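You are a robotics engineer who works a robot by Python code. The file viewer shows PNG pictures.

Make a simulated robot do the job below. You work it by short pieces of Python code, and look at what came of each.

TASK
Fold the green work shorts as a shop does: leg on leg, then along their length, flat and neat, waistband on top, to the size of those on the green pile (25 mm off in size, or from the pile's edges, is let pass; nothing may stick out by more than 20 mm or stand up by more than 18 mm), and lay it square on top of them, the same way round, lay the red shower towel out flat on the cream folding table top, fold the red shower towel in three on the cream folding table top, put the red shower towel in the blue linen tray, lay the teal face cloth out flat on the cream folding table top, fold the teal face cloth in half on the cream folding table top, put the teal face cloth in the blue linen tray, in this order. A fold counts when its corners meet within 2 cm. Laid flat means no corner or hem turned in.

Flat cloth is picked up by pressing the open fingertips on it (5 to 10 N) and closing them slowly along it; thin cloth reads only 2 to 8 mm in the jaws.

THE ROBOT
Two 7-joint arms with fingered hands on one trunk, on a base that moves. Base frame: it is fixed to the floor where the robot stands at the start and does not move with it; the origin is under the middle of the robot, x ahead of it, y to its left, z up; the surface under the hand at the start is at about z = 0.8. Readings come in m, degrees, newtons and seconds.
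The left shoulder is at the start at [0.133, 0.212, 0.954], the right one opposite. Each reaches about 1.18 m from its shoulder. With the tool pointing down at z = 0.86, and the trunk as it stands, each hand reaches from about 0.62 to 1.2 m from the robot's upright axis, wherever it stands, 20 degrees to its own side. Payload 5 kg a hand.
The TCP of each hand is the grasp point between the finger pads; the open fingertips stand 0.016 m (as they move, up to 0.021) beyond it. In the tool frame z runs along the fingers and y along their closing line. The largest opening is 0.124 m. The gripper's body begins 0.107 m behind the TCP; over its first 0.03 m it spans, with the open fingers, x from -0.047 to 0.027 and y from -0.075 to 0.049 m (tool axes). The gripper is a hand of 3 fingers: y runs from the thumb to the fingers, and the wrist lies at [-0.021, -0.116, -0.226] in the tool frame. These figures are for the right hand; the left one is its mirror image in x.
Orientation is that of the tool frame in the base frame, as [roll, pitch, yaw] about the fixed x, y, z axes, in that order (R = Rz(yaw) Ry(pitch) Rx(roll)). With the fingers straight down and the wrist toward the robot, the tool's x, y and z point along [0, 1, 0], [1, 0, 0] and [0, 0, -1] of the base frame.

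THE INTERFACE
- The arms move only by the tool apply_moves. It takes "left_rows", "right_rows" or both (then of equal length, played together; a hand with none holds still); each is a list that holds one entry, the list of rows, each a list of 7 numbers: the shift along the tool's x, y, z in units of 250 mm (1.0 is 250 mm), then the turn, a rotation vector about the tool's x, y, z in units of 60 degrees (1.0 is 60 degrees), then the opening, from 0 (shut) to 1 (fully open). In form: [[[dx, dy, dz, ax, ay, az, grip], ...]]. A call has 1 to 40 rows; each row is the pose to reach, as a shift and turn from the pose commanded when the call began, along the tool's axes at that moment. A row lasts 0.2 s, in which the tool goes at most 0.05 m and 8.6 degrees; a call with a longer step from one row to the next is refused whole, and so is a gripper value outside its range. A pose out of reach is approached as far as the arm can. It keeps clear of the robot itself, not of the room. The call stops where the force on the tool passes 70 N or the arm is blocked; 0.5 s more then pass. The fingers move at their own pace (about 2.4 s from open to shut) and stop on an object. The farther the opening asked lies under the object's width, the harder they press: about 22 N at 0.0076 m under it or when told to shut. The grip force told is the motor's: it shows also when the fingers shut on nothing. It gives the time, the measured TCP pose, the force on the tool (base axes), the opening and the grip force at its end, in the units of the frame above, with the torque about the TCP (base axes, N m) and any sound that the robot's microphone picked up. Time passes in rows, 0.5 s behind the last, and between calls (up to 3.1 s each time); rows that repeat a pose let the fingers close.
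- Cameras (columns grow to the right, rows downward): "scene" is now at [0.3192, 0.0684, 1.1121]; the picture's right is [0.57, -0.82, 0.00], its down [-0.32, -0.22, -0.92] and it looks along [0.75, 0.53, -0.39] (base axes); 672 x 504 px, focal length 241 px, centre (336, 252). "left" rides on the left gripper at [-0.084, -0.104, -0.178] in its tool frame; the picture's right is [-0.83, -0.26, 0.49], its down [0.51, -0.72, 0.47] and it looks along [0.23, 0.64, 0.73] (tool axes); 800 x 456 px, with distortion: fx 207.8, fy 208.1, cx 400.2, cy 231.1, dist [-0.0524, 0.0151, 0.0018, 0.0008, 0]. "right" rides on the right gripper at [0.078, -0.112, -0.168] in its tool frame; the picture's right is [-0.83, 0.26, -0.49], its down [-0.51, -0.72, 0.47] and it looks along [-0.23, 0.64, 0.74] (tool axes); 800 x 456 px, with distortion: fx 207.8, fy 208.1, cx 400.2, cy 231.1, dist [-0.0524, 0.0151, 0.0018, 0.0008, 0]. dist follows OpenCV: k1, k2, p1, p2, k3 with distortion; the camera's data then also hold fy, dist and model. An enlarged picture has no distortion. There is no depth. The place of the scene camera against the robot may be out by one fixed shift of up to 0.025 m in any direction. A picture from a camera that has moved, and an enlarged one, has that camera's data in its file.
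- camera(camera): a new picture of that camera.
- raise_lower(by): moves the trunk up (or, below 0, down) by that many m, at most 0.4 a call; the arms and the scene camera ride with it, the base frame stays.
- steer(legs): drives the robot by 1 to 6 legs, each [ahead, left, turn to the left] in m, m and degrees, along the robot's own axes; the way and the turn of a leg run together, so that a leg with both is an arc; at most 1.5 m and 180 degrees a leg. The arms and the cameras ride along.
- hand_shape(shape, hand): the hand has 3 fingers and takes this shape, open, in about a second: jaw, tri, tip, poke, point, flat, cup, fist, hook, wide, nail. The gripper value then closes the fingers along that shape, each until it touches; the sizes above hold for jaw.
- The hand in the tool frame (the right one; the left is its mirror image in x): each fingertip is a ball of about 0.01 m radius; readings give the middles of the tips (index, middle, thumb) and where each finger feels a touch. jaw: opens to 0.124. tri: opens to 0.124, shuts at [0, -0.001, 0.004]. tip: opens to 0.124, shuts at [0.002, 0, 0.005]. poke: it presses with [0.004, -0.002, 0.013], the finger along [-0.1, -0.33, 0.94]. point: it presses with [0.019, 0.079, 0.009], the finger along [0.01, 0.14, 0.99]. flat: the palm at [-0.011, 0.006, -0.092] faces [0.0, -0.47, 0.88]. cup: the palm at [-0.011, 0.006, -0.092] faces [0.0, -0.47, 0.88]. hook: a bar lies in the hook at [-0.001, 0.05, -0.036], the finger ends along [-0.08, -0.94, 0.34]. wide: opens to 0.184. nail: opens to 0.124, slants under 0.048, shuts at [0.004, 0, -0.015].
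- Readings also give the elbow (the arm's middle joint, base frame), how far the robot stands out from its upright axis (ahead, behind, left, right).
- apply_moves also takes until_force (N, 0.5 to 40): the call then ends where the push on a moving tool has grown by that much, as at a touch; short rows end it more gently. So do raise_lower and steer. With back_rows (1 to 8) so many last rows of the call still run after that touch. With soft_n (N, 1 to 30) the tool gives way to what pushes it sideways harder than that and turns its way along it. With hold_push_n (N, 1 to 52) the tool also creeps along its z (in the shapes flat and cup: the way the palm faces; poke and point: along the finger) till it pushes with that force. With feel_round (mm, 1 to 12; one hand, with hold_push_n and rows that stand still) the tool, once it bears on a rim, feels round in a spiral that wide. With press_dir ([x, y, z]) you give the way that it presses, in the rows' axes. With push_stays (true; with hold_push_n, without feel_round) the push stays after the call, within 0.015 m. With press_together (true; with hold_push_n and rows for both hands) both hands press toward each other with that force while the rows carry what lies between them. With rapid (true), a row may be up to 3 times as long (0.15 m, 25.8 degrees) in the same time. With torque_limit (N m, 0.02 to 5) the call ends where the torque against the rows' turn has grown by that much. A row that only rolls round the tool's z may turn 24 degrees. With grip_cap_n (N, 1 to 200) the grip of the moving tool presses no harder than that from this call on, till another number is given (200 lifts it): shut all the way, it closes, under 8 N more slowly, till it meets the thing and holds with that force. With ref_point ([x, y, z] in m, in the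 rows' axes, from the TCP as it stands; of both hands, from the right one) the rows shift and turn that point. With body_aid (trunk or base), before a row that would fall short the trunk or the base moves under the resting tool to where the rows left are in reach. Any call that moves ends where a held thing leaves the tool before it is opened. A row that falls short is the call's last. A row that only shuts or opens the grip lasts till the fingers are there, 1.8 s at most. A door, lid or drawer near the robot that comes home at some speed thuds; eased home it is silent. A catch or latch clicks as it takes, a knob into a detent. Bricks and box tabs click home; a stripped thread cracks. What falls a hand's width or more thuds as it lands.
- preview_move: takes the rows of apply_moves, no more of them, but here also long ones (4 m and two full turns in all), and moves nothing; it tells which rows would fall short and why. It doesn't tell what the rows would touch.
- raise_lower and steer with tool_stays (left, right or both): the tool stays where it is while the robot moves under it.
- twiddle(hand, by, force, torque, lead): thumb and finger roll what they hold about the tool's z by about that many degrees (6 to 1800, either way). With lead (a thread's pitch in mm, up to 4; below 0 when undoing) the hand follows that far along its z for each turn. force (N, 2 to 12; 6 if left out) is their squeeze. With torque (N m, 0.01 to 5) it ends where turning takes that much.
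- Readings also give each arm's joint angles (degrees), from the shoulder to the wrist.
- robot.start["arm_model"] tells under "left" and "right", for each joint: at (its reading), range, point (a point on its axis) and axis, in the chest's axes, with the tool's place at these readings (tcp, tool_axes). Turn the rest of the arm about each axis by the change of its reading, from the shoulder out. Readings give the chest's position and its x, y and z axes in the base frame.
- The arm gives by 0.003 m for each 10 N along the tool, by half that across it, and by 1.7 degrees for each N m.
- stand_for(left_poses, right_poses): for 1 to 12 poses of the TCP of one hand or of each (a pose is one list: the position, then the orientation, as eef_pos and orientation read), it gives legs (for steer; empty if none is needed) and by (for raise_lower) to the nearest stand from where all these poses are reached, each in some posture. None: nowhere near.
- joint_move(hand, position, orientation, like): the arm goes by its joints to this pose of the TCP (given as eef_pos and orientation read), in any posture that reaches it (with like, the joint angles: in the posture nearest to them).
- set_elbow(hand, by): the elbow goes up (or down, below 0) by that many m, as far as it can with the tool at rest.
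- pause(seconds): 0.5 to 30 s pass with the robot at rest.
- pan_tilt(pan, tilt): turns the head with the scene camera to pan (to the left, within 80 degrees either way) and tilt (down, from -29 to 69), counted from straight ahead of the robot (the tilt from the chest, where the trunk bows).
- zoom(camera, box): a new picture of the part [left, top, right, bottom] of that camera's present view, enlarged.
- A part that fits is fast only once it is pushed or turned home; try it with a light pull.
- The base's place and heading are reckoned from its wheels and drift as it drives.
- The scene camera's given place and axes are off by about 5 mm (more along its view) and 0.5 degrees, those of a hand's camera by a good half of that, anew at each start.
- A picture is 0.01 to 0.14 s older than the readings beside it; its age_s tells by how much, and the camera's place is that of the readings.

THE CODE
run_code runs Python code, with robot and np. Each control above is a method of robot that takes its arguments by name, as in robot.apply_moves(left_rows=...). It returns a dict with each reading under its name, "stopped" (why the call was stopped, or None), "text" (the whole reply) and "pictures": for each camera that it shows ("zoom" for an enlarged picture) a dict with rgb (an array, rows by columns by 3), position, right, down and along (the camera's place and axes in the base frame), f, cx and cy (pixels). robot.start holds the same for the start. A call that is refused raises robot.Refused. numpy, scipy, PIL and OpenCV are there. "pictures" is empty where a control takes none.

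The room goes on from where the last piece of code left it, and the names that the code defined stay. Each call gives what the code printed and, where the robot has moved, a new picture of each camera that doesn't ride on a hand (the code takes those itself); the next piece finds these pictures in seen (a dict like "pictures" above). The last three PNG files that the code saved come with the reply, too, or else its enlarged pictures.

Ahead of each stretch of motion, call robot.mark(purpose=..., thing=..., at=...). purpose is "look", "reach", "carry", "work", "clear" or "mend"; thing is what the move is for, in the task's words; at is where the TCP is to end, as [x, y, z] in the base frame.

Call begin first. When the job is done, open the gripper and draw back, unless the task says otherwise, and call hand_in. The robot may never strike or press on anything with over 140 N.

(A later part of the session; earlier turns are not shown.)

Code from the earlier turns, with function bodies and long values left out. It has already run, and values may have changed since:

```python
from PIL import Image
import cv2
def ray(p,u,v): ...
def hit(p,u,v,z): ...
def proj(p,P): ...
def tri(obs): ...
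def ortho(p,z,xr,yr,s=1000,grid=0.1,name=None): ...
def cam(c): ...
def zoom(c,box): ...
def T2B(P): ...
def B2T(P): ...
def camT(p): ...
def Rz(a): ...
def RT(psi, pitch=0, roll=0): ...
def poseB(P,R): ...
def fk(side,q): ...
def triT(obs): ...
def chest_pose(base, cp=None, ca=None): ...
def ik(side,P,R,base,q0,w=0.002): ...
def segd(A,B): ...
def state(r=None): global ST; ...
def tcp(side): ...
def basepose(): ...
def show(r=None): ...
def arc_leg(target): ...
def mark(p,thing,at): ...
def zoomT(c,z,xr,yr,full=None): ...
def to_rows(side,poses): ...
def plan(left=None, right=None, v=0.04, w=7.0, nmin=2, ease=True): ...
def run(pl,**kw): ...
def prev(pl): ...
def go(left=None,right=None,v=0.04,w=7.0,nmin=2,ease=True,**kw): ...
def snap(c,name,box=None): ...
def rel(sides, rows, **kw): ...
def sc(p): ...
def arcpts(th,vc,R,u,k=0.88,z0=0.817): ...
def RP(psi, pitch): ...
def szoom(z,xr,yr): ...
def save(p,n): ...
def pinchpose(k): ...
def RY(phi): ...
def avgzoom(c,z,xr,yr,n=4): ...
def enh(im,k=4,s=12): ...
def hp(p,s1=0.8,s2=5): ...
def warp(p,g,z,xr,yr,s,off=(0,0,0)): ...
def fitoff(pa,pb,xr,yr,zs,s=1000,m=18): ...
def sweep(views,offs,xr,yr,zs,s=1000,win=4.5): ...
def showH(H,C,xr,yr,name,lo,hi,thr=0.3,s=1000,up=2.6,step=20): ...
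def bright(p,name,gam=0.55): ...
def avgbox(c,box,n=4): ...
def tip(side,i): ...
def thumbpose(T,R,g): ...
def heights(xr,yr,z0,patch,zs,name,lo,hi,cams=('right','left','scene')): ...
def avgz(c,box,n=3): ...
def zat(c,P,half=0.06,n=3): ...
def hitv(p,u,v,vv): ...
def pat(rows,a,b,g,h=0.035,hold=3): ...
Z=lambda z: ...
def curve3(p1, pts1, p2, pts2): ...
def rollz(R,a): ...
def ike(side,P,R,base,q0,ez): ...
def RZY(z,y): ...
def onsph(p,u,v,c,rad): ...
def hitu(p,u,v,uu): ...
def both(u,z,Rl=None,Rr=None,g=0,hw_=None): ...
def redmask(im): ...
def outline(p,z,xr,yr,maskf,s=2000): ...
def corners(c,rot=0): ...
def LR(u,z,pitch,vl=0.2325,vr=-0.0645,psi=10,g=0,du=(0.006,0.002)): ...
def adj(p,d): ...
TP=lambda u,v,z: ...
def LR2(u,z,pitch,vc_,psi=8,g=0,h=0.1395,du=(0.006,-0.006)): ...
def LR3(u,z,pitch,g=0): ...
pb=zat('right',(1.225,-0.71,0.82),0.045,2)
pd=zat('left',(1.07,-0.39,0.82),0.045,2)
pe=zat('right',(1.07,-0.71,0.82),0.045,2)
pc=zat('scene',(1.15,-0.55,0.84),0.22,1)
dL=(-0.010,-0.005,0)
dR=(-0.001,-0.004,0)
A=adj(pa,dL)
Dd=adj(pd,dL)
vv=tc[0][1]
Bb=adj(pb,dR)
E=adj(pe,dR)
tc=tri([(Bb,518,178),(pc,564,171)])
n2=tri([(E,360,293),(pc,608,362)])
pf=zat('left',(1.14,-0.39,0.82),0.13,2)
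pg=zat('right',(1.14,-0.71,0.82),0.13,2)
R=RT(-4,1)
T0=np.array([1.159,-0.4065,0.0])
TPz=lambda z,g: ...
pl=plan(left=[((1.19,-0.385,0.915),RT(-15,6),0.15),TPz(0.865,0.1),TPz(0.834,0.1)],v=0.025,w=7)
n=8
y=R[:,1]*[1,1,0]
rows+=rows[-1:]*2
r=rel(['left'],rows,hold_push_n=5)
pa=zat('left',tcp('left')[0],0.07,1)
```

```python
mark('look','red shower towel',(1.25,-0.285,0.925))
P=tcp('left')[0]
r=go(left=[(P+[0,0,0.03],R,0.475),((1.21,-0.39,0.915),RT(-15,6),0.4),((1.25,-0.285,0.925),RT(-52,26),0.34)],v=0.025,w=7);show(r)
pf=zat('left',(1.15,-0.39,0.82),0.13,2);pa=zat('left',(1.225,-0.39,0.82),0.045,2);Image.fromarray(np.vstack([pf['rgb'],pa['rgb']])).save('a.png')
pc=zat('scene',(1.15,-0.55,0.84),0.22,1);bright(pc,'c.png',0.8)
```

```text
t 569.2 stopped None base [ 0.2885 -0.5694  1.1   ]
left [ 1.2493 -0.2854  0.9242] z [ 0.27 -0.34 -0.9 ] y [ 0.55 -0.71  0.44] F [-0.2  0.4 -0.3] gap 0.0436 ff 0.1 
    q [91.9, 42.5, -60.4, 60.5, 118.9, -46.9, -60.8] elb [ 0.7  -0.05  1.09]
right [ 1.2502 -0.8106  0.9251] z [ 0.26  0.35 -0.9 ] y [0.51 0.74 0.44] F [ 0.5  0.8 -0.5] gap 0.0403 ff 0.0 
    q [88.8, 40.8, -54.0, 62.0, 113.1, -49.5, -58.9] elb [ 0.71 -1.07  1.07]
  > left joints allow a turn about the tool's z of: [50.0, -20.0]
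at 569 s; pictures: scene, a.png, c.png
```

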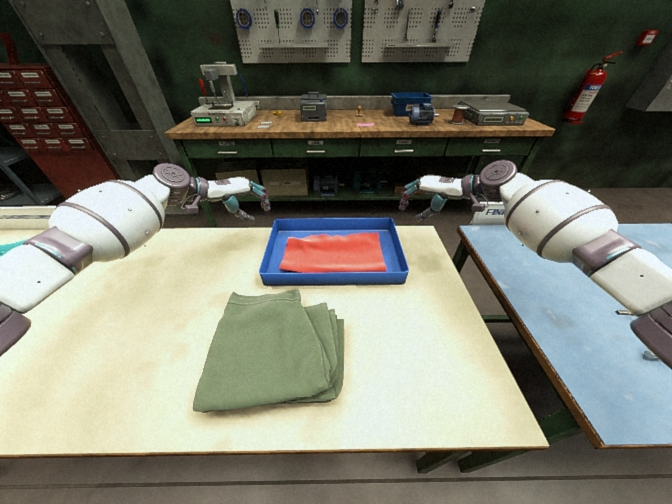

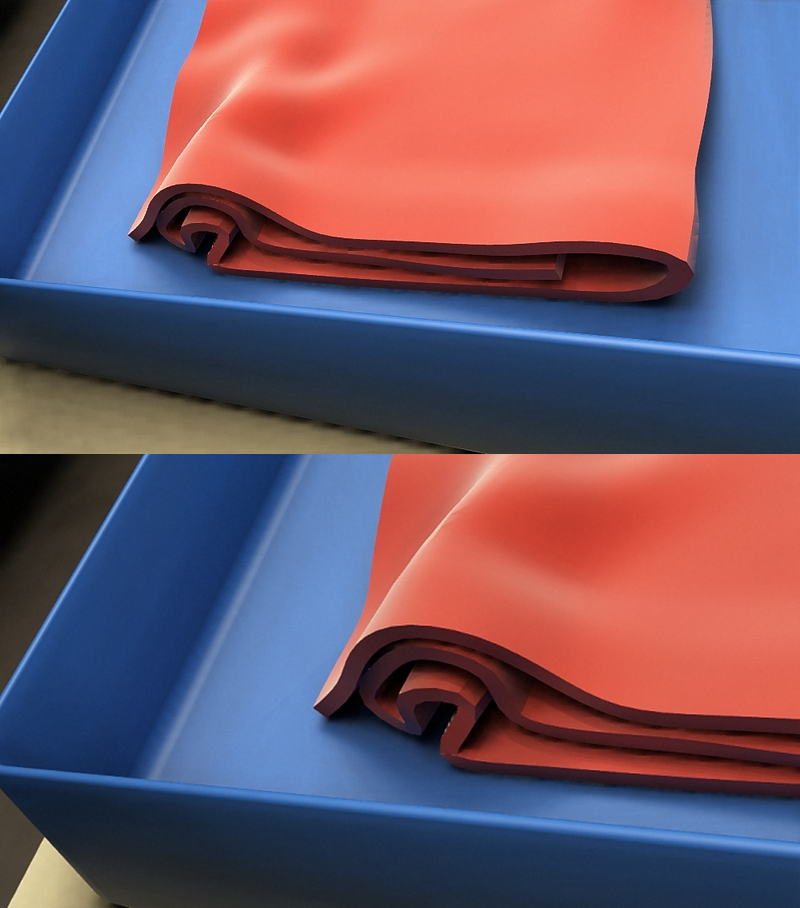

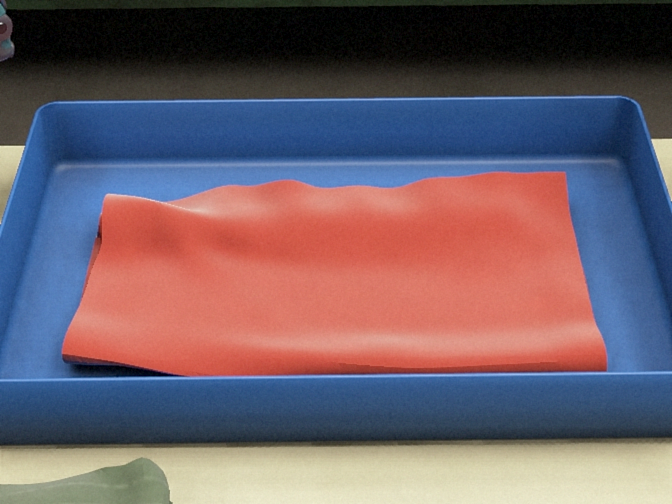

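```python
Fv=adj(pf,dL);A=adj(pa,dL)
for vv in(-0.384,):
  for n,(u,v) in dict(top=(320,257),nose1=(362,240),crest=(420,172),foot=(405,282),pleattop=(435,235),pleatfoot=(445,305)).items(): print(n,hitv(A,u,v,vv).round(4))
  for n,(u,v) in dict(nose2=(694,272),tip=(562,274),bottom=(400,280)).items(): print(n,hitv(Fv,u,v,vv).round(4))
print(tri([(A,420,172),(pc,104,195)]),tri([(Fv,694,272),(pc,63,356)]))
print('wall',hit(Fv,400,318,0.86).round(3),hit(pc,30,380,0.86).round(3),hit(pc,58,165,0.805).round(3))
```

```text
top [ 1.2317 -0.384   0.8197]
nose1 [ 1.2158 -0.384   0.8273]
crest [ 1.1892 -0.384   0.8517]
foot [ 1.2121 -0.384   0.812 ]
pleattop [ 1.1957 -0.384   0.8304]
pleatfoot [ 1.2054 -0.384   0.804 ]
nose2 [ 1.0716 -0.384   0.8198]
tip [ 1.0977 -0.384   0.8152]
bottom [ 1.1399 -0.384   0.8061]
(array([ 1.1959, -0.3904,  0.8467]), [0.0024, 0.0024]) (array([ 1.0713, -0.3825,  0.8217]), [0.0001, 0.0001])
wall [ 1.117 -0.336  0.86 ] [ 1.015 -0.38   0.86 ] [ 1.288 -0.336  0.805]
at 569 s; pictures: none, as the robot has not moved
```

```python
R=RT(-5,0);Pp=np.array([1.201,-0.401,0.844]);g=0.4
mark('mend','red shower towel',Pp)
pl=plan(left=[((1.21,-0.385,0.915),RT(-15,6),g),(Pp+[0,0,0.035],R,g),(Pp,R,g)],v=0.025,w=7)
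r=run(pl);show(r)
pa=zat('left',Pp,0.06,1);a=pa['rgb']
r=rel(['left'],[((0,0,0),x) for x in(0.32,0.24,0.16,0.08,0.0,0.0)]);show(r)
pa=zat('left',Pp,0.06,1);Image.fromarray(np.vstack([a,pa['rgb']])).save('a.png')
pc=zat('scene',(1.17,-0.42,0.84),0.10,1);bright(pc,'c.png',0.8)
```

```text
t 571.8 stopped None base [ 0.2885 -0.5694  1.1   ]
left [ 1.2011 -0.4007  0.8446] z [-0. -0. -1.] y [ 1.   -0.09 -0.  ] F [-0.1  0.3  0.2] gap 0.049 ff 0.1 
    q [105.5, 37.2, -90.9, 81.3, 53.8, -53.7, 50.4] elb [ 0.75 -0.09  1.15]
right [ 1.2503 -0.8106  0.9249] z [ 0.26  0.35 -0.9 ] y [0.51 0.74 0.44] F [ 0.2  0.7 -0.3] gap 0.0403 ff 0.1 
    q [88.8, 40.7, -54.0, 61.9, 113.1, -49.5, -59.0] elb [ 0.71 -1.07  1.07]
  > left joints allow a turn about the tool's z of: [100.0, -130.0]
t 574.3 stopped None base [ 0.2885 -0.5694  1.1   ]
left [ 1.2011 -0.4007  0.8453] z [-0. -0. -1.] y [ 1.   -0.09 -0.  ] F [ 0.9 -0.   1.1] gap 0.0 ff 0.1 
    q [105.5, 37.2, -90.8, 81.4, 53.7, -53.6, 50.4] elb [ 0.75 -0.09  1.15]
right [ 1.2502 -0.8106  0.9251] z [ 0.26  0.35 -0.9 ] y [0.51 0.74 0.44] F [ 0.4  0.8 -0.4] gap 0.0403 ff 0.2 
    q [88.8, 40.7, -54.0, 61.9, 113.1, -49.5, -59.0] elb [ 0.71 -1.07  1.07]
  > left_mean force: [0.02, 0.17, 0.35]
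  > right_mean force: [0.11, 0.86, -0.28]
  > left joints allow a turn about the tool's z of: [100.0, -130.0]
at 575 s; pictures: scene, a.png, c.png
```

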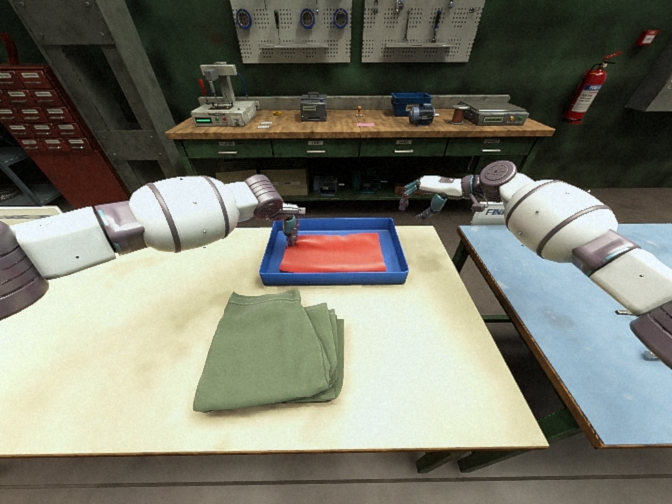

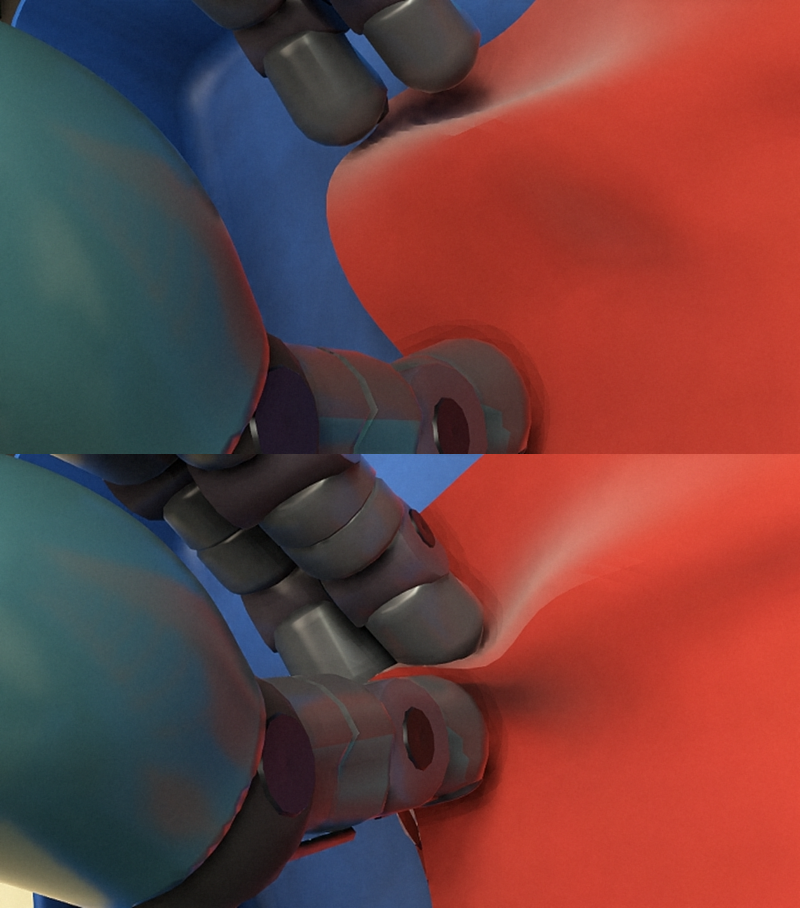

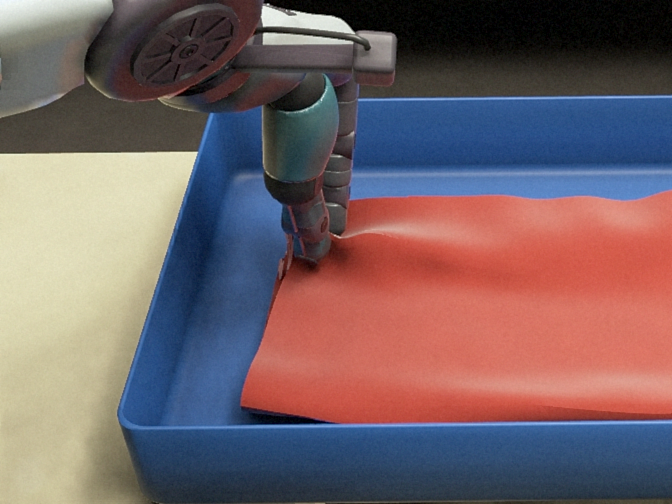

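```python
r=go(left=[(Pp+[-0.012,0,0.02],R,0),(Pp+[-0.035,0,0.04],R,0)],v=0.01);show(r)
pa=zat('left',tcp('left')[0]+[0,0,-0.02],0.08,1);bright(pa,'a.png',0.8)
pc=zat('scene',(1.17,-0.42,0.84),0.10,1);bright(pc,'c.png',0.8)
pb=zat('right',(1.19,-0.42,0.85),0.10,1);bright(pb,'b.png',0.8)
```

```text
t 576.9 stopped None base [ 0.2885 -0.5694  1.1   ]
left [ 1.1659 -0.4016  0.884 ] z [-0. -0. -1.] y [ 1.   -0.08  0.  ] F [-0.1 -0.2  0. ] gap 0.0 ff 22.3 
    q [107.8, 41.1, -90.5, 90.0, 53.2, -58.1, 54.3] elb [ 0.74 -0.06  1.17]
right [ 1.2502 -0.8106  0.9251] z [ 0.26  0.35 -0.9 ] y [0.51 0.74 0.44] F [ 0.4  0.6 -0.1] gap 0.0403 ff 0.1 
    q [88.8, 40.7, -54.0, 61.9, 113.1, -49.5, -59.0] elb [ 0.71 -1.07  1.07]
  > left joints allow a turn about the tool's z of: [140.0, -160.0]
at 577 s; pictures: scene, a.png, c.png, b.png
```

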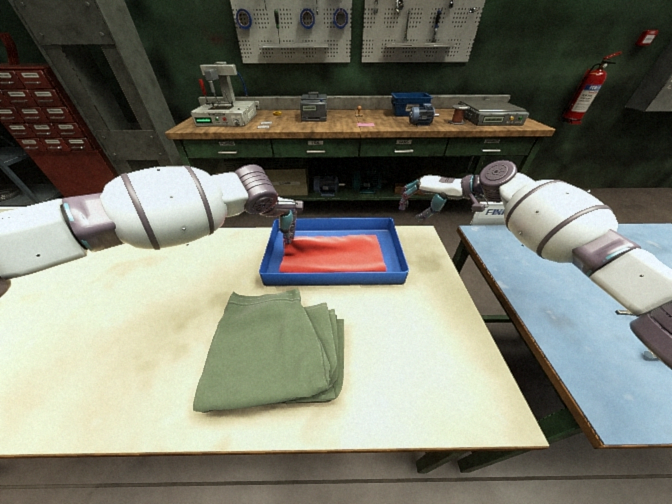

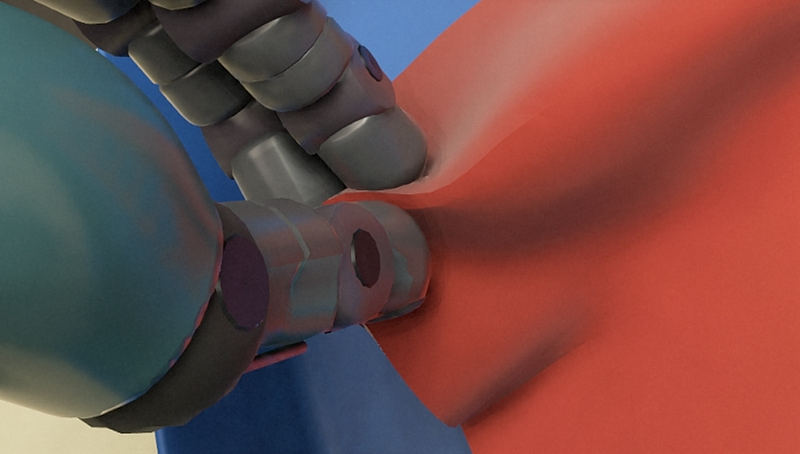

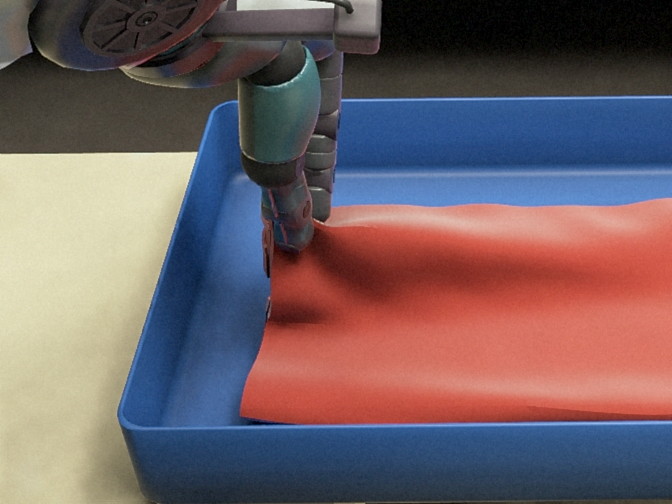

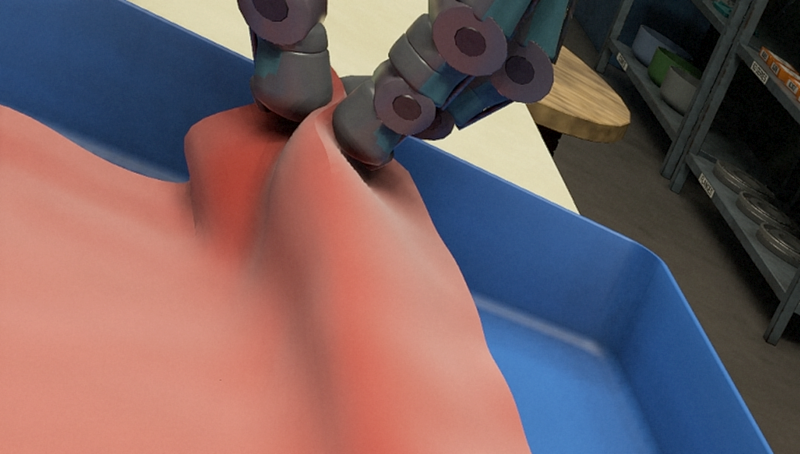

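```python
r=go(left=[((1.185,-0.399,0.868),R,0),((1.203,-0.398,0.848),R,0),((1.199,-0.398,0.841),R,0)],v=0.008);show(r)
P=tcp('left')[0]
mark('look','red shower towel',(1.25,-0.285,0.925))
r=go(left=[(P+[0,0,0.002],R,0.2),(P+[0,0,0.008],R,0.36),(P+[0,0,0.04],R,0.38)],v=0.008)
r=go(left=[((1.21,-0.385,0.915),RT(-15,6),0.36),((1.25,-0.285,0.925),RT(-52,26),0.34)],v=0.03,w=7);show(r)
pf=zat('left',(1.15,-0.39,0.82),0.13,2);pa=zat('left',(1.215,-0.39,0.82),0.045,2);Image.fromarray(np.vstack([pf['rgb'],pa['rgb']])).save('a.png')
pc=zat('scene',(1.15,-0.55,0.84),0.22,1);bright(pc,'c.png',0.8)
pg=zat('right',(1.14,-0.71,0.82),0.13,2);bright(pg,'b.png',0.9)
```

```text
t 579.3 stopped None base [ 0.2885 -0.5694  1.1   ]
left [ 1.1989 -0.3978  0.8437] z [ 0.01  0.   -1.  ] y [ 1.   -0.09  0.01] F [ 0.4 -0.3  4.6] gap 0.0 ff 21.8 
    q [105.7, 37.7, -91.4, 82.0, 53.0, -53.3, 51.2] elb [ 0.75 -0.09  1.15]
right [ 1.2497 -0.8108  0.9255] z [ 0.26  0.35 -0.9 ] y [0.51 0.74 0.44] F [ 0.5  0.6 -0.1] gap 0.0403 ff 0.0 
    q [88.8, 40.8, -54.0, 62.0, 113.1, -49.5, -58.9] elb [ 0.71 -1.07  1.07]
  > left joints allow a turn about the tool's z of: [110.0, -130.0]
t 583.5 stopped None base [ 0.2885 -0.5694  1.1   ]
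left [ 1.2496 -0.2848  0.9249] z [ 0.27 -0.35 -0.9 ] y [ 0.55 -0.71  0.44] F [ 0.   0.4 -0.2] gap 0.0425 ff 0.1 
    q [93.4, 43.0, -63.2, 60.0, 122.4, -46.3, -62.0] elb [ 0.7  -0.05  1.09]
right [ 1.2502 -0.8105  0.9253] z [ 0.26  0.35 -0.9 ] y [0.51 0.74 0.44] F [ 0.7  0.4 -0.1] gap 0.0403 ff 0.2 
    q [88.9, 40.8, -54.0, 62.1, 113.0, -49.5, -58.8] elb [ 0.72 -1.07  1.07]
  > left joints allow a turn about the tool's z of: [50.0, -20.0]
at 584 s; pictures: scene, a.png, c.png, b.png
```

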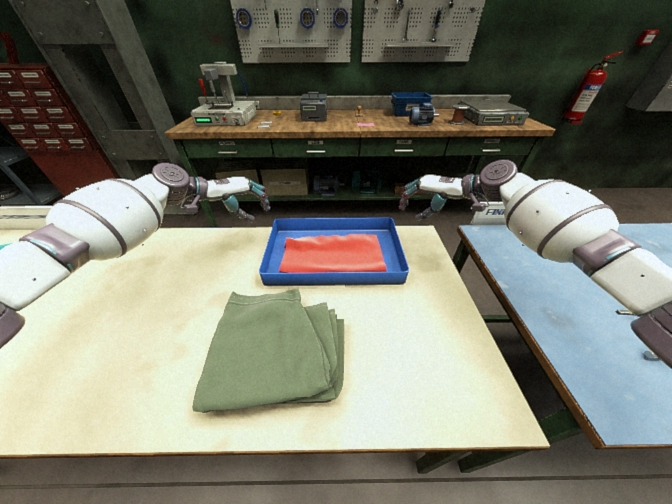

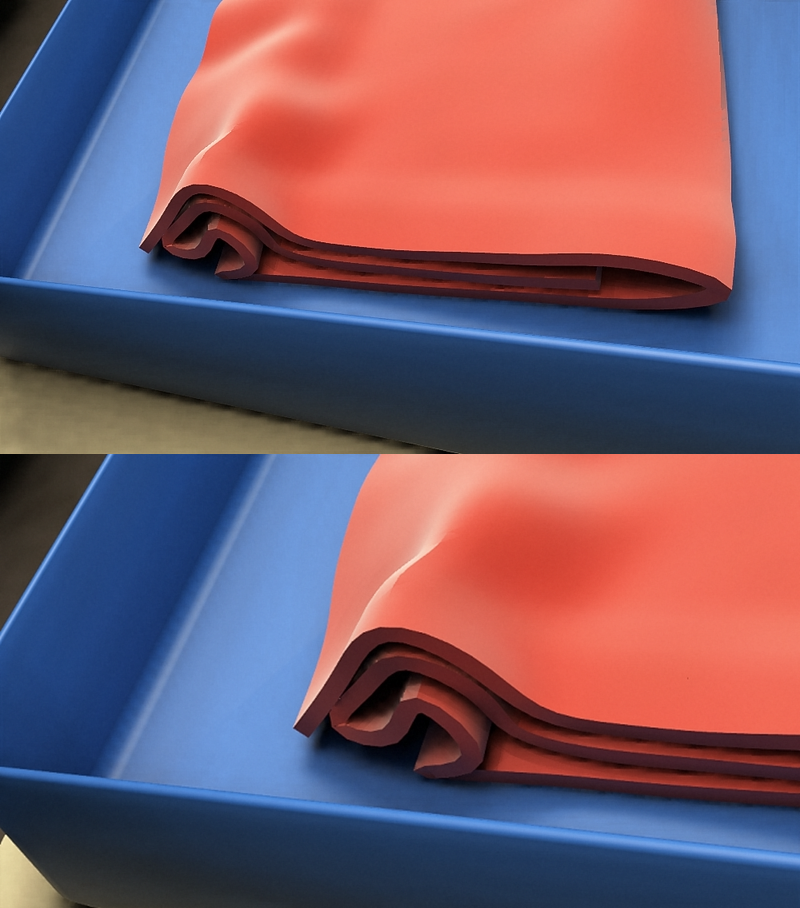

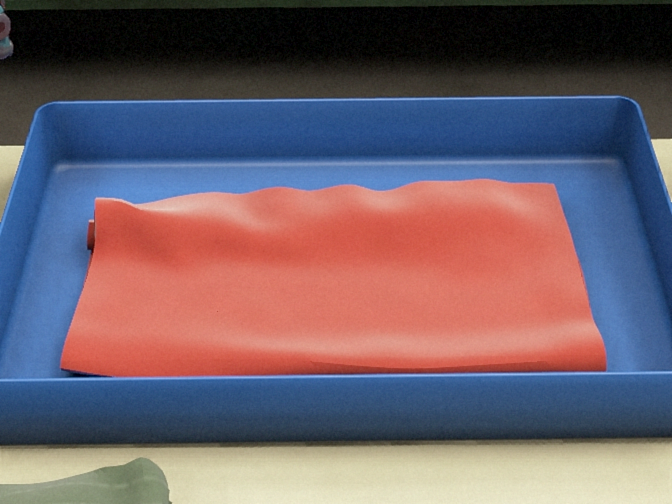

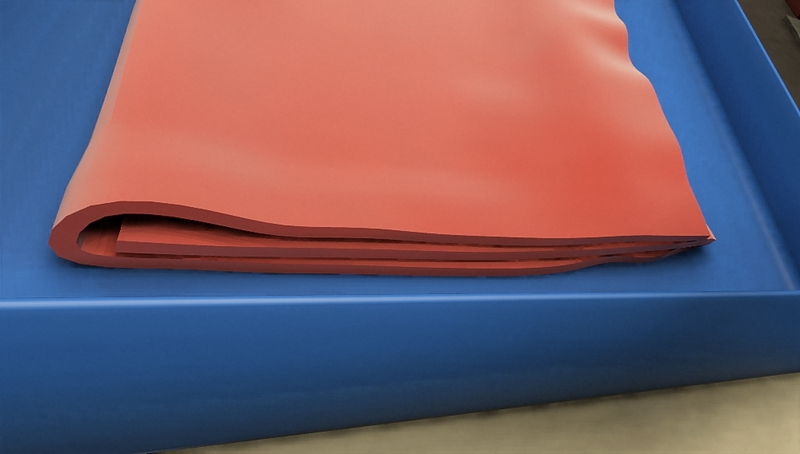

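```python
show()
a=zat('scene',(1.15,-0.55,0.82),0.26);bright(a,'a.png',0.7)
b=zat('left',(1.16,-0.40,0.825),0.13);bright(b,'b.png',0.6)
c=zat('right',(1.16,-0.70,0.825),0.13);bright(c,'c.png',0.6)
```

```text
t 583.5 stopped None base [ 0.2885 -0.5694  1.1   ]
left [ 1.2496 -0.2848  0.9249] z [ 0.27 -0.35 -0.9 ] y [ 0.55 -0.71  0.44] F [ 0.   0.4 -0.2] gap 0.0425 ff 0.1 
    q [93.4, 43.0, -63.2, 60.0, 122.4, -46.3, -62.0] elb [ 0.7  -0.05  1.09]
right [ 1.2502 -0.8105  0.9253] z [ 0.26  0.35 -0.9 ] y [0.51 0.74 0.44] F [ 0.7  0.4 -0.1] gap 0.0403 ff 0.2 
    q [88.9, 40.8, -54.0, 62.1, 113.0, -49.5, -58.8] elb [ 0.72 -1.07  1.07]
  > left joints allow a turn about the tool's z of: [50.0, -20.0]
at 584 s; pictures: a.png, b.png, c.png
```

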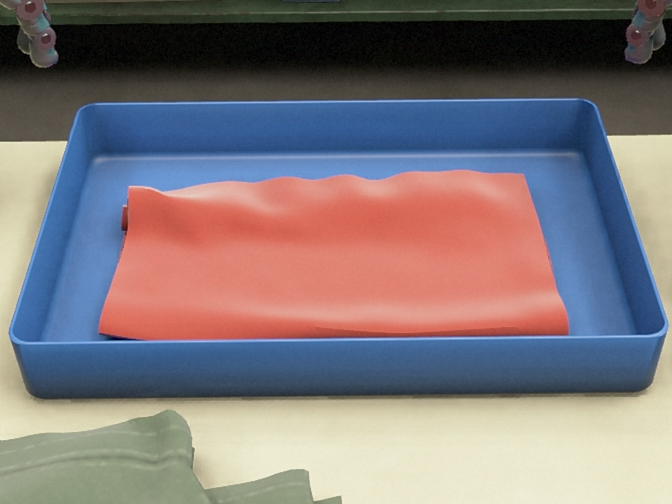

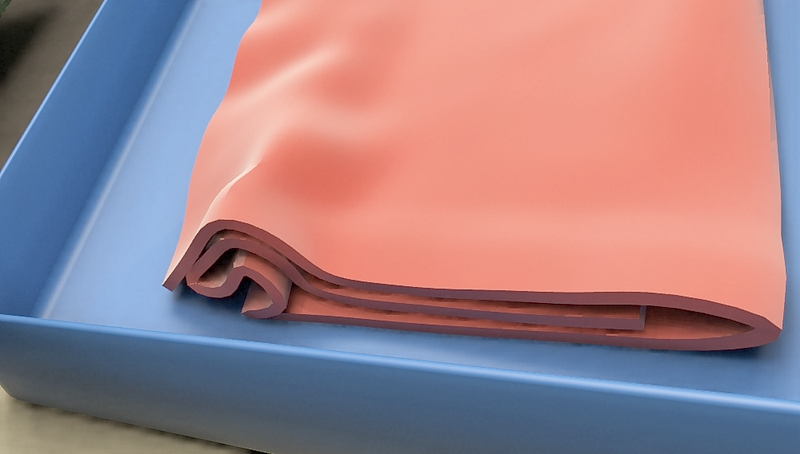

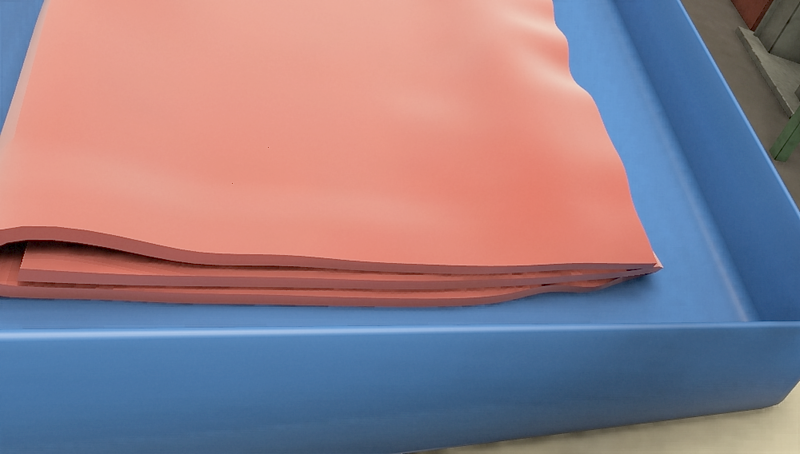

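```python
b=zat('left',(1.195,-0.385,0.825),0.05,5);bright(b,'b.png',0.5)
a=zat('scene',(1.19,-0.42,0.83),0.09,5);bright(a,'a.png',0.6)
```

```text
at 584 s; pictures: b.png, a.png
```

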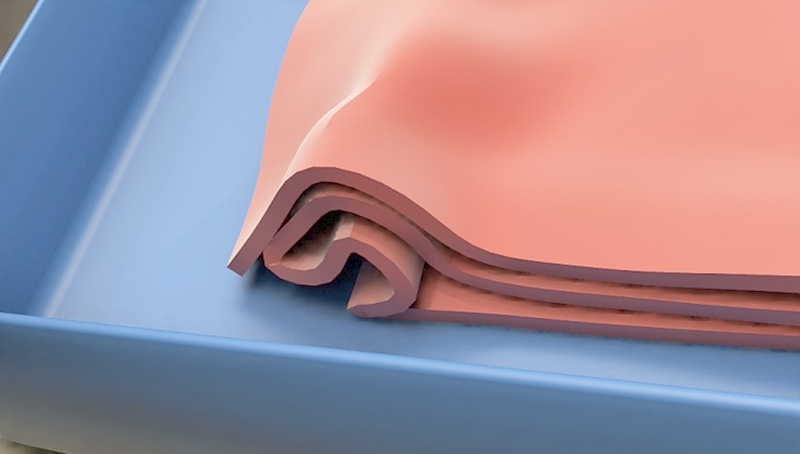

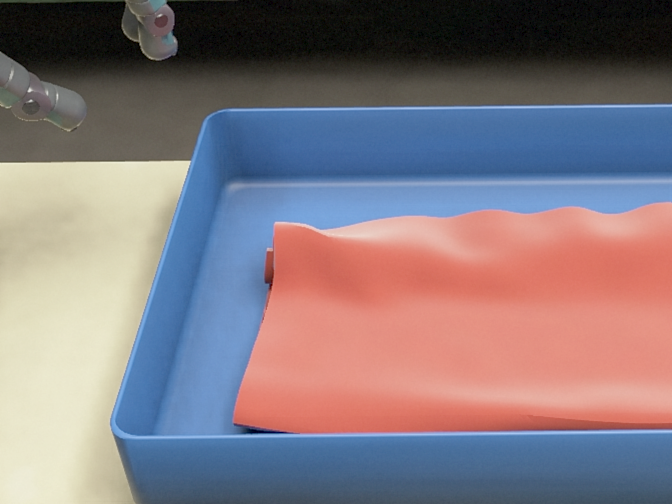

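```python
def vplane(p,v,ur,zr,s=4000,name=None,gam=0.55,grid=0.01,flip=True):
    W=int((ur[1]-ur[0])*s);H=int((zr[1]-zr[0])*s)
    us=(ur[1]-np.arange(W)/s) if flip else (ur[0]+np.arange(W)/s); zs=zr[1]-np.arange(H)/s
    U,Z=np.meshgrid(us,zs)
    uv=np.nan_to_num(proj(p,np.stack([U,np.full_like(U,v),Z],-1)),nan=-10).astype(np.float32)
    im=cv2.remap(np.ascontiguousarray(p['rgb']),uv[...,0],uv[...,1],cv2.INTER_CUBIC)
    im=((im/255.)**gam*255).astype(np.uint8);ov=im.copy()
    if grid:
        for u in np.arange(np.ceil(ur[0]/grid)*grid,ur[1],grid):
            c=int(round(((ur[1]-u) if flip else (u-ur[0]))*s));cv2.line(ov,(c,0),(c,H),(255,255,255),1)
            if round(u/grid)%2==0:
                for I in(im,ov): cv2.putText(I,'%.2f'%u,(c+1,12),0,0.4,(0,0,0),1)
        for z in np.arange(np.ceil(zr[0]/grid)*grid,zr[1],grid):
            r=int(round((zr[1]-z)*s));cv2.line(ov,(0,r),(W,r),(255,255,255),1)
            for I in(im,ov): cv2.putText(I,'%.2f'%z,(1,r-2),0,0.4,(0,0,0),1)
        im=cv2.addWeighted(im,0.75,ov,0.25,0)
    if name: Image.fromarray(im).save(name)
    return im
print(b['position'],dL,dR)
bl=adj(b,dL)
print('crest',tri([(bl,322,168),(a,275,223)]))
print('pleat B',tri([(bl,416,285),(a,266,275)]))
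b2=zat('left',(1.15,-0.385,0.825),0.13,5);bl2=adj(b2,dL);bright(b2,'c.png')
for P in[(1.063,-0.385,0.81),(1.089,-0.385,0.815)]: print(proj(bl2,P),proj(a,P))
vplane(bl2,-0.388,(1.03,1.27),(0.785,0.88),name='d.png')
```

```text
[ 1.0614 -0.2194  1.0348] (-0.01, -0.005, 0) (-0.001, -0.004, 0)
crest (array([ 1.1911, -0.3864,  0.8487]), [0.0013, 0.0013])
pleat B (array([ 1.1799, -0.379 ,  0.8194]), [0.001, 0.001])
[751.0074 295.4706] [241.3625 435.2604]
[607.726  272.3952] [248.7918 393.3543]
at 584 s; pictures: c.png, d.png
```

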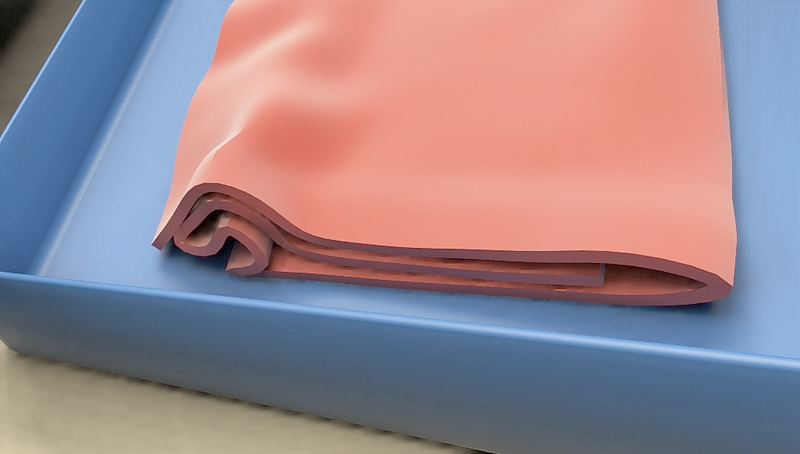

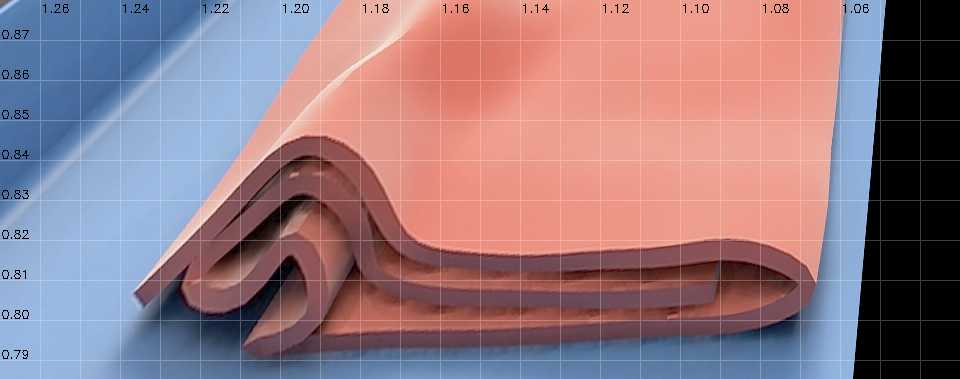

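```python
a=zat('scene',(1.17,-0.47,0.82),0.14,5)
im=ortho(a,0.818,(1.02,1.31),(-0.60,-0.33),s=2500,grid=0.02)
pl_=adj(zat('left',(1.21,-0.46,0.82),0.13,5),dL)
im2=ortho(pl_,0.818,(1.02,1.31),(-0.60,-0.33),s=2500,grid=0.02)
pr_=adj(zat('right',(1.21,-0.50,0.82),0.13,5),dR)
im3=ortho(pr_,0.818,(1.02,1.31),(-0.60,-0.33),s=2500,grid=0.02)
g_=lambda im:((im/255.)**0.6*255).astype(np.uint8)
Image.fromarray(g_(im)).save('a.png');Image.fromarray(g_(im2)).save('b.png');Image.fromarray(g_(im3)).save('c.png')
```

```text
at 584 s; pictures: a.png, b.png, c.png
```

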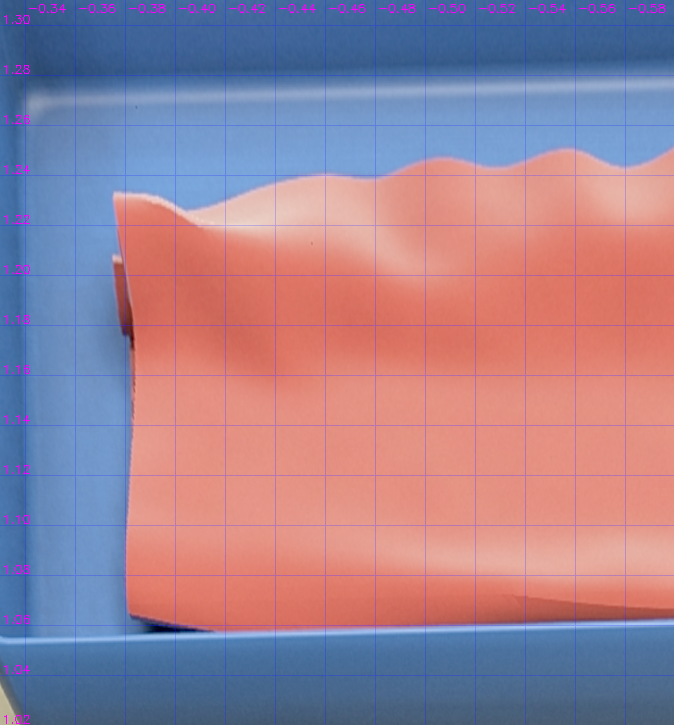

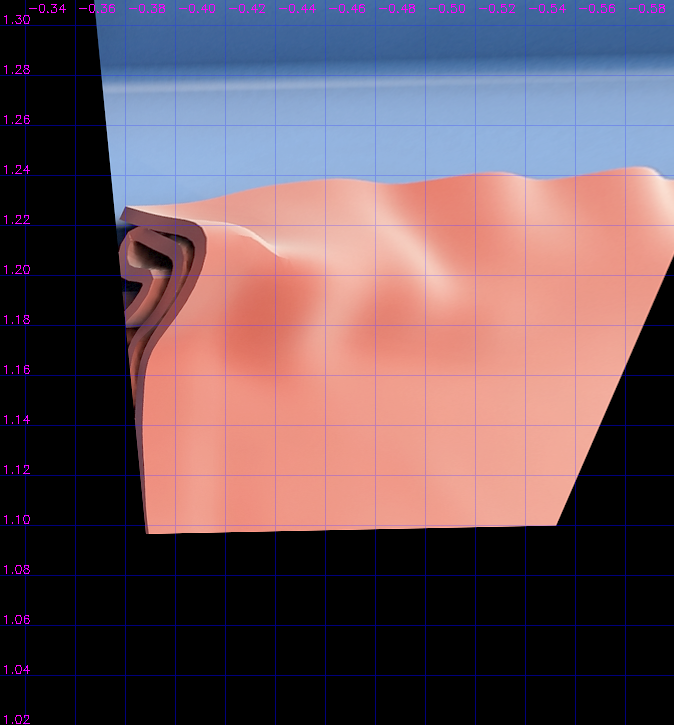

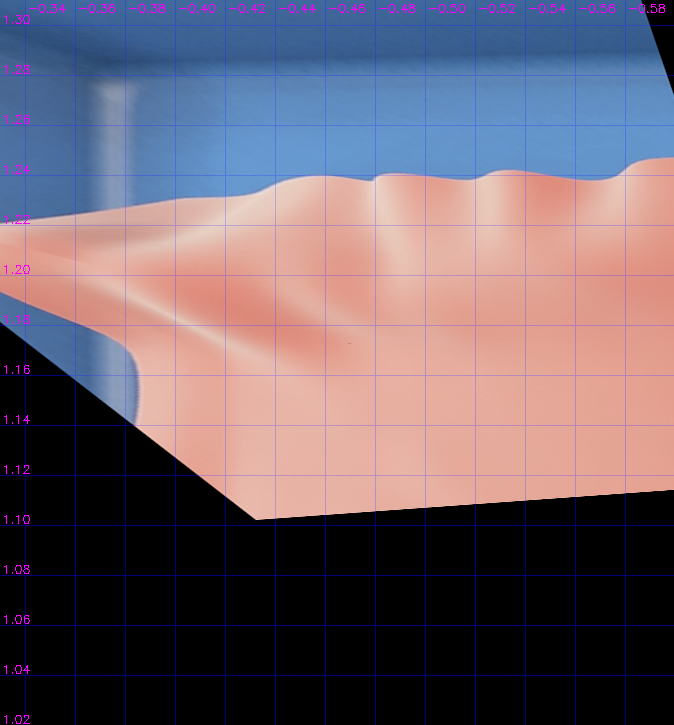

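```python
Rr=RT(0,-10);g0=0.26
T0=np.array([1.203,-0.456,0.826])
Pp=thumbpose(T0,Rr,g0)[0];print(Pp)
mark('mend','red shower towel',Pp)
pl=plan(right=[((1.235,-0.62,0.915),RT(20,3),0.3),(Pp+[0,-0.01,0.05],Rr,g0),(Pp+[0,0,0.018],Rr,g0)],v=0.04)
r=prev(pl)
```

```text
[ 1.2295 -0.456   0.8244]
rows 13 every row is in reach
right fingertips at the last pose, as now bent (base frame): [[1.335, -0.001, 0.834], [1.343, -0.025, 0.834], [1.28, -0.03, 0.846]]
at 584 s; pictures: scene
```

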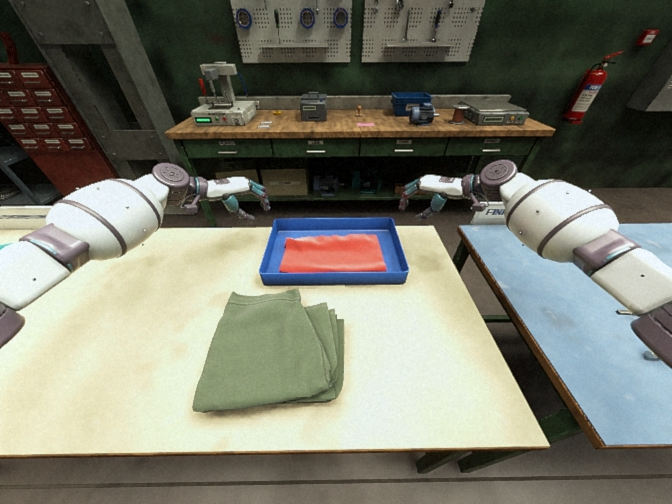

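```python
r=run(pl,until_force=None) if False else run(pl)
show(r)
for i in range(3): print(tip('right',i))
b=zat('left',(1.2,-0.42,0.83),0.10,3);bright(b,'b.png',0.6)
c=zat('right',(1.225,-0.456,0.825),0.09,3);bright(c,'c.png',0.6)
```

```text
t 586.6 stopped None base [ 0.2885 -0.5694  1.1   ]
left [ 1.2498 -0.2851  0.9249] z [ 0.27 -0.35 -0.9 ] y [ 0.56 -0.71  0.44] F [-0.3  0.5 -0.3] gap 0.0425 ff 0.1 
    q [93.4, 43.0, -63.4, 60.0, 122.2, -46.2, -61.8] elb [ 0.7  -0.05  1.1 ]
right [ 1.2283 -0.4556  0.8434] z [-0.18  0.   -0.98] y [ 0.98  0.01 -0.18] F [ 1.1 -0.5 -0.3] gap 0.0328 ff 0.1 
    q [104.0, 5.2, -83.0, 52.8, 55.0, -68.6, 52.4] elb [ 0.83 -0.78  1.12]
  > right joints allow a turn about the tool's z of: [50.0, -70.0]
[ 1.2536 -0.4462  0.8339]
[ 1.2528 -0.4707  0.8333]
[ 1.2009 -0.4559  0.844 ]
at 587 s; pictures: scene, b.png, c.png
```

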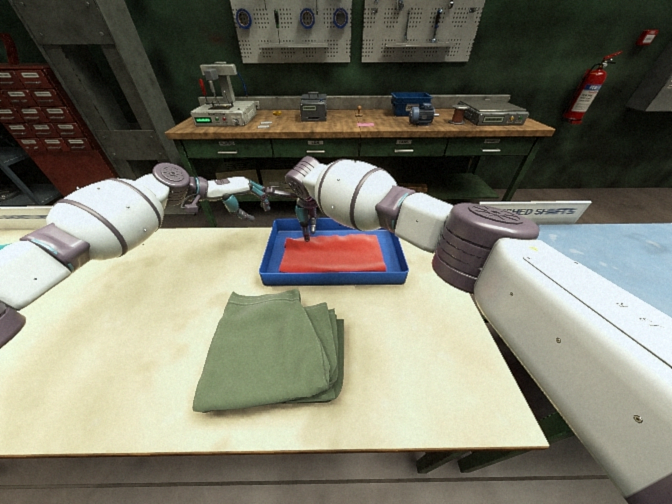

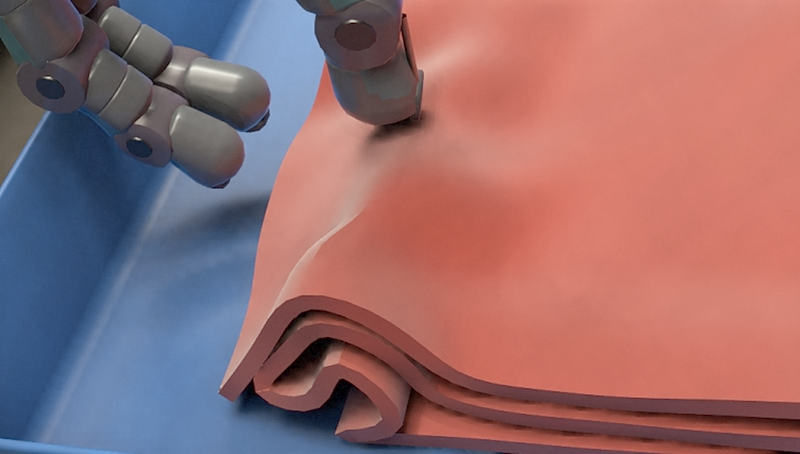

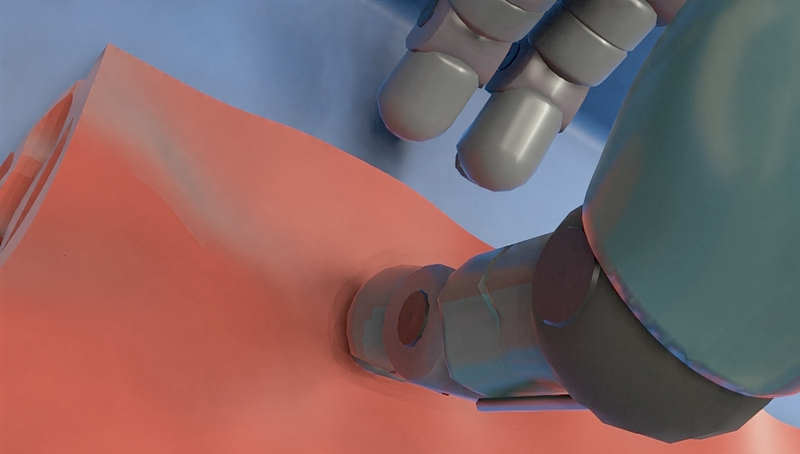

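```python
bl=adj(b,dL)
for n,(x,y) in dict(tip=(215,160),dip=(138,147),pip=(48,90),pip_out=(18,95)).items(): print(n,hitv(bl,x,y,-0.44))
b3=zat('left',(1.27,-0.45,0.86),0.09,3);vplane(adj(b3,dL),-0.445,(1.16,1.34),(0.79,0.93),name='d.png');bright(b3,'b.png')
```

```text
tip [ 1.24   -0.44    0.8428]
dip [ 1.2622 -0.44    0.8504]
pip [ 1.2797 -0.44    0.8759]
pip_out [ 1.2918 -0.44    0.8757]
at 587 s; pictures: d.png, b.png
```

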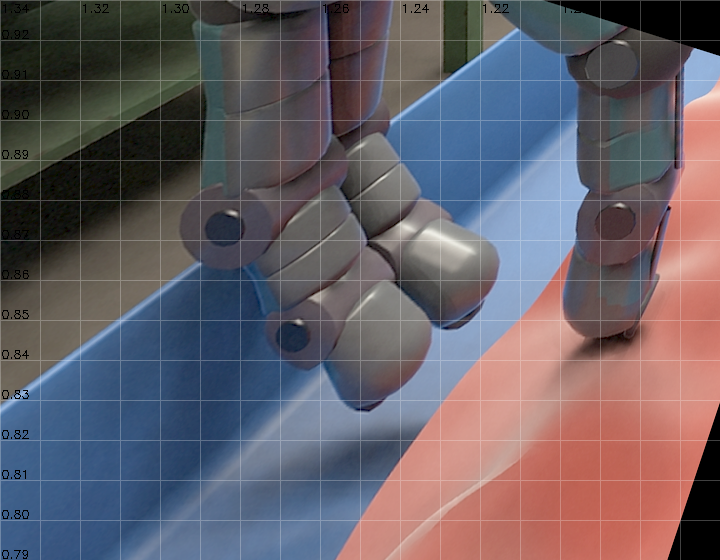

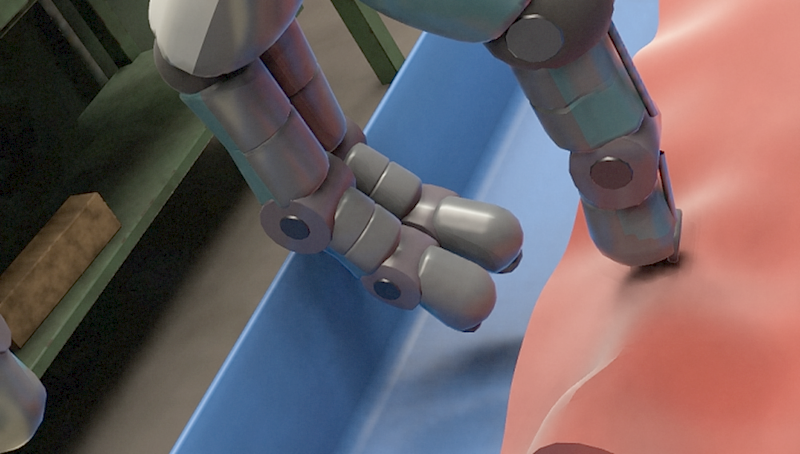

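```python
Rr=RT(0,-8.5)
r=go(right=[((1.2265,-0.4556,0.834),Rr,0.26),((1.2265,-0.4556,0.812),Rr,0.26)],v=0.004,ease=False,until_force=4)
show(r)
for i in range(3): print(tip('right',i))
print(r['text'][-400:])
b=zat('left',(1.22,-0.43,0.83),0.10,3);bright(b,'b.png',0.6)
c=zat('right',(1.225,-0.456,0.825),0.09,3);bright(c,'c.png',0.6)
```

```text
t 588.2 stopped stopped in row 5 (right hand): the force on the tool changed by as much as was asked; the commanded pose now lies on the row's line, as far along as the tool got base [ 0.2885 -0.5694  1.1   ]
left [ 1.2493 -0.285   0.9251] z [ 0.27 -0.35 -0.9 ] y [ 0.56 -0.71  0.44] F [-0.2  0.2 -0.2] gap 0.0425 ff 0.1 
    q [93.4, 42.9, -63.4, 60.0, 122.2, -46.2, -61.8] elb [ 0.7  -0.05  1.1 ]
right [ 1.2268 -0.4552  0.8313] z [-0.14 -0.   -0.99] y [ 0.99 -0.01 -0.14] F [-1.9  0.4  0.7] gap 0.0322 ff 0.1 
    q [103.0, 5.7, -83.8, 54.6, 51.8, -67.6, 55.3] elb [ 0.83 -0.79  1.12]
  > right_touch: [-, [-0.0155, 0.0684, -0.0349], -]
  > right joints allow a turn about the tool's z of: [50.0, -70.0]
  > stopped in row 5 (right hand): the force on the tool changed by as much as was asked; the commanded pose now lies on the row's line, as far along as the tool got
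[ 1.2526 -0.4461  0.8227]
[ 1.2504 -0.4709  0.8234]
[ 1.1995 -0.4552  0.8308]
robot x, y, heading: [0.462, -0.4404, 20.6]
stands out: [1.02, 0.26, 0.6, 0.31]
chest position: [0.5159, -0.4203, 1.2424]
chest axes: [[0.8313, 0.306, -0.4641], [-0.3454, 0.9384, 0.0], [0.4355, 0.1603, 0.8858]]
head pan, tilt: [0.0, 41.9]
stopped in row 5 (right hand): the force on the tool changed by as much as was asked; the commanded pose now lies on the row's line, as far along as the tool got
at 588 s; pictures: scene, b.png, c.png
```

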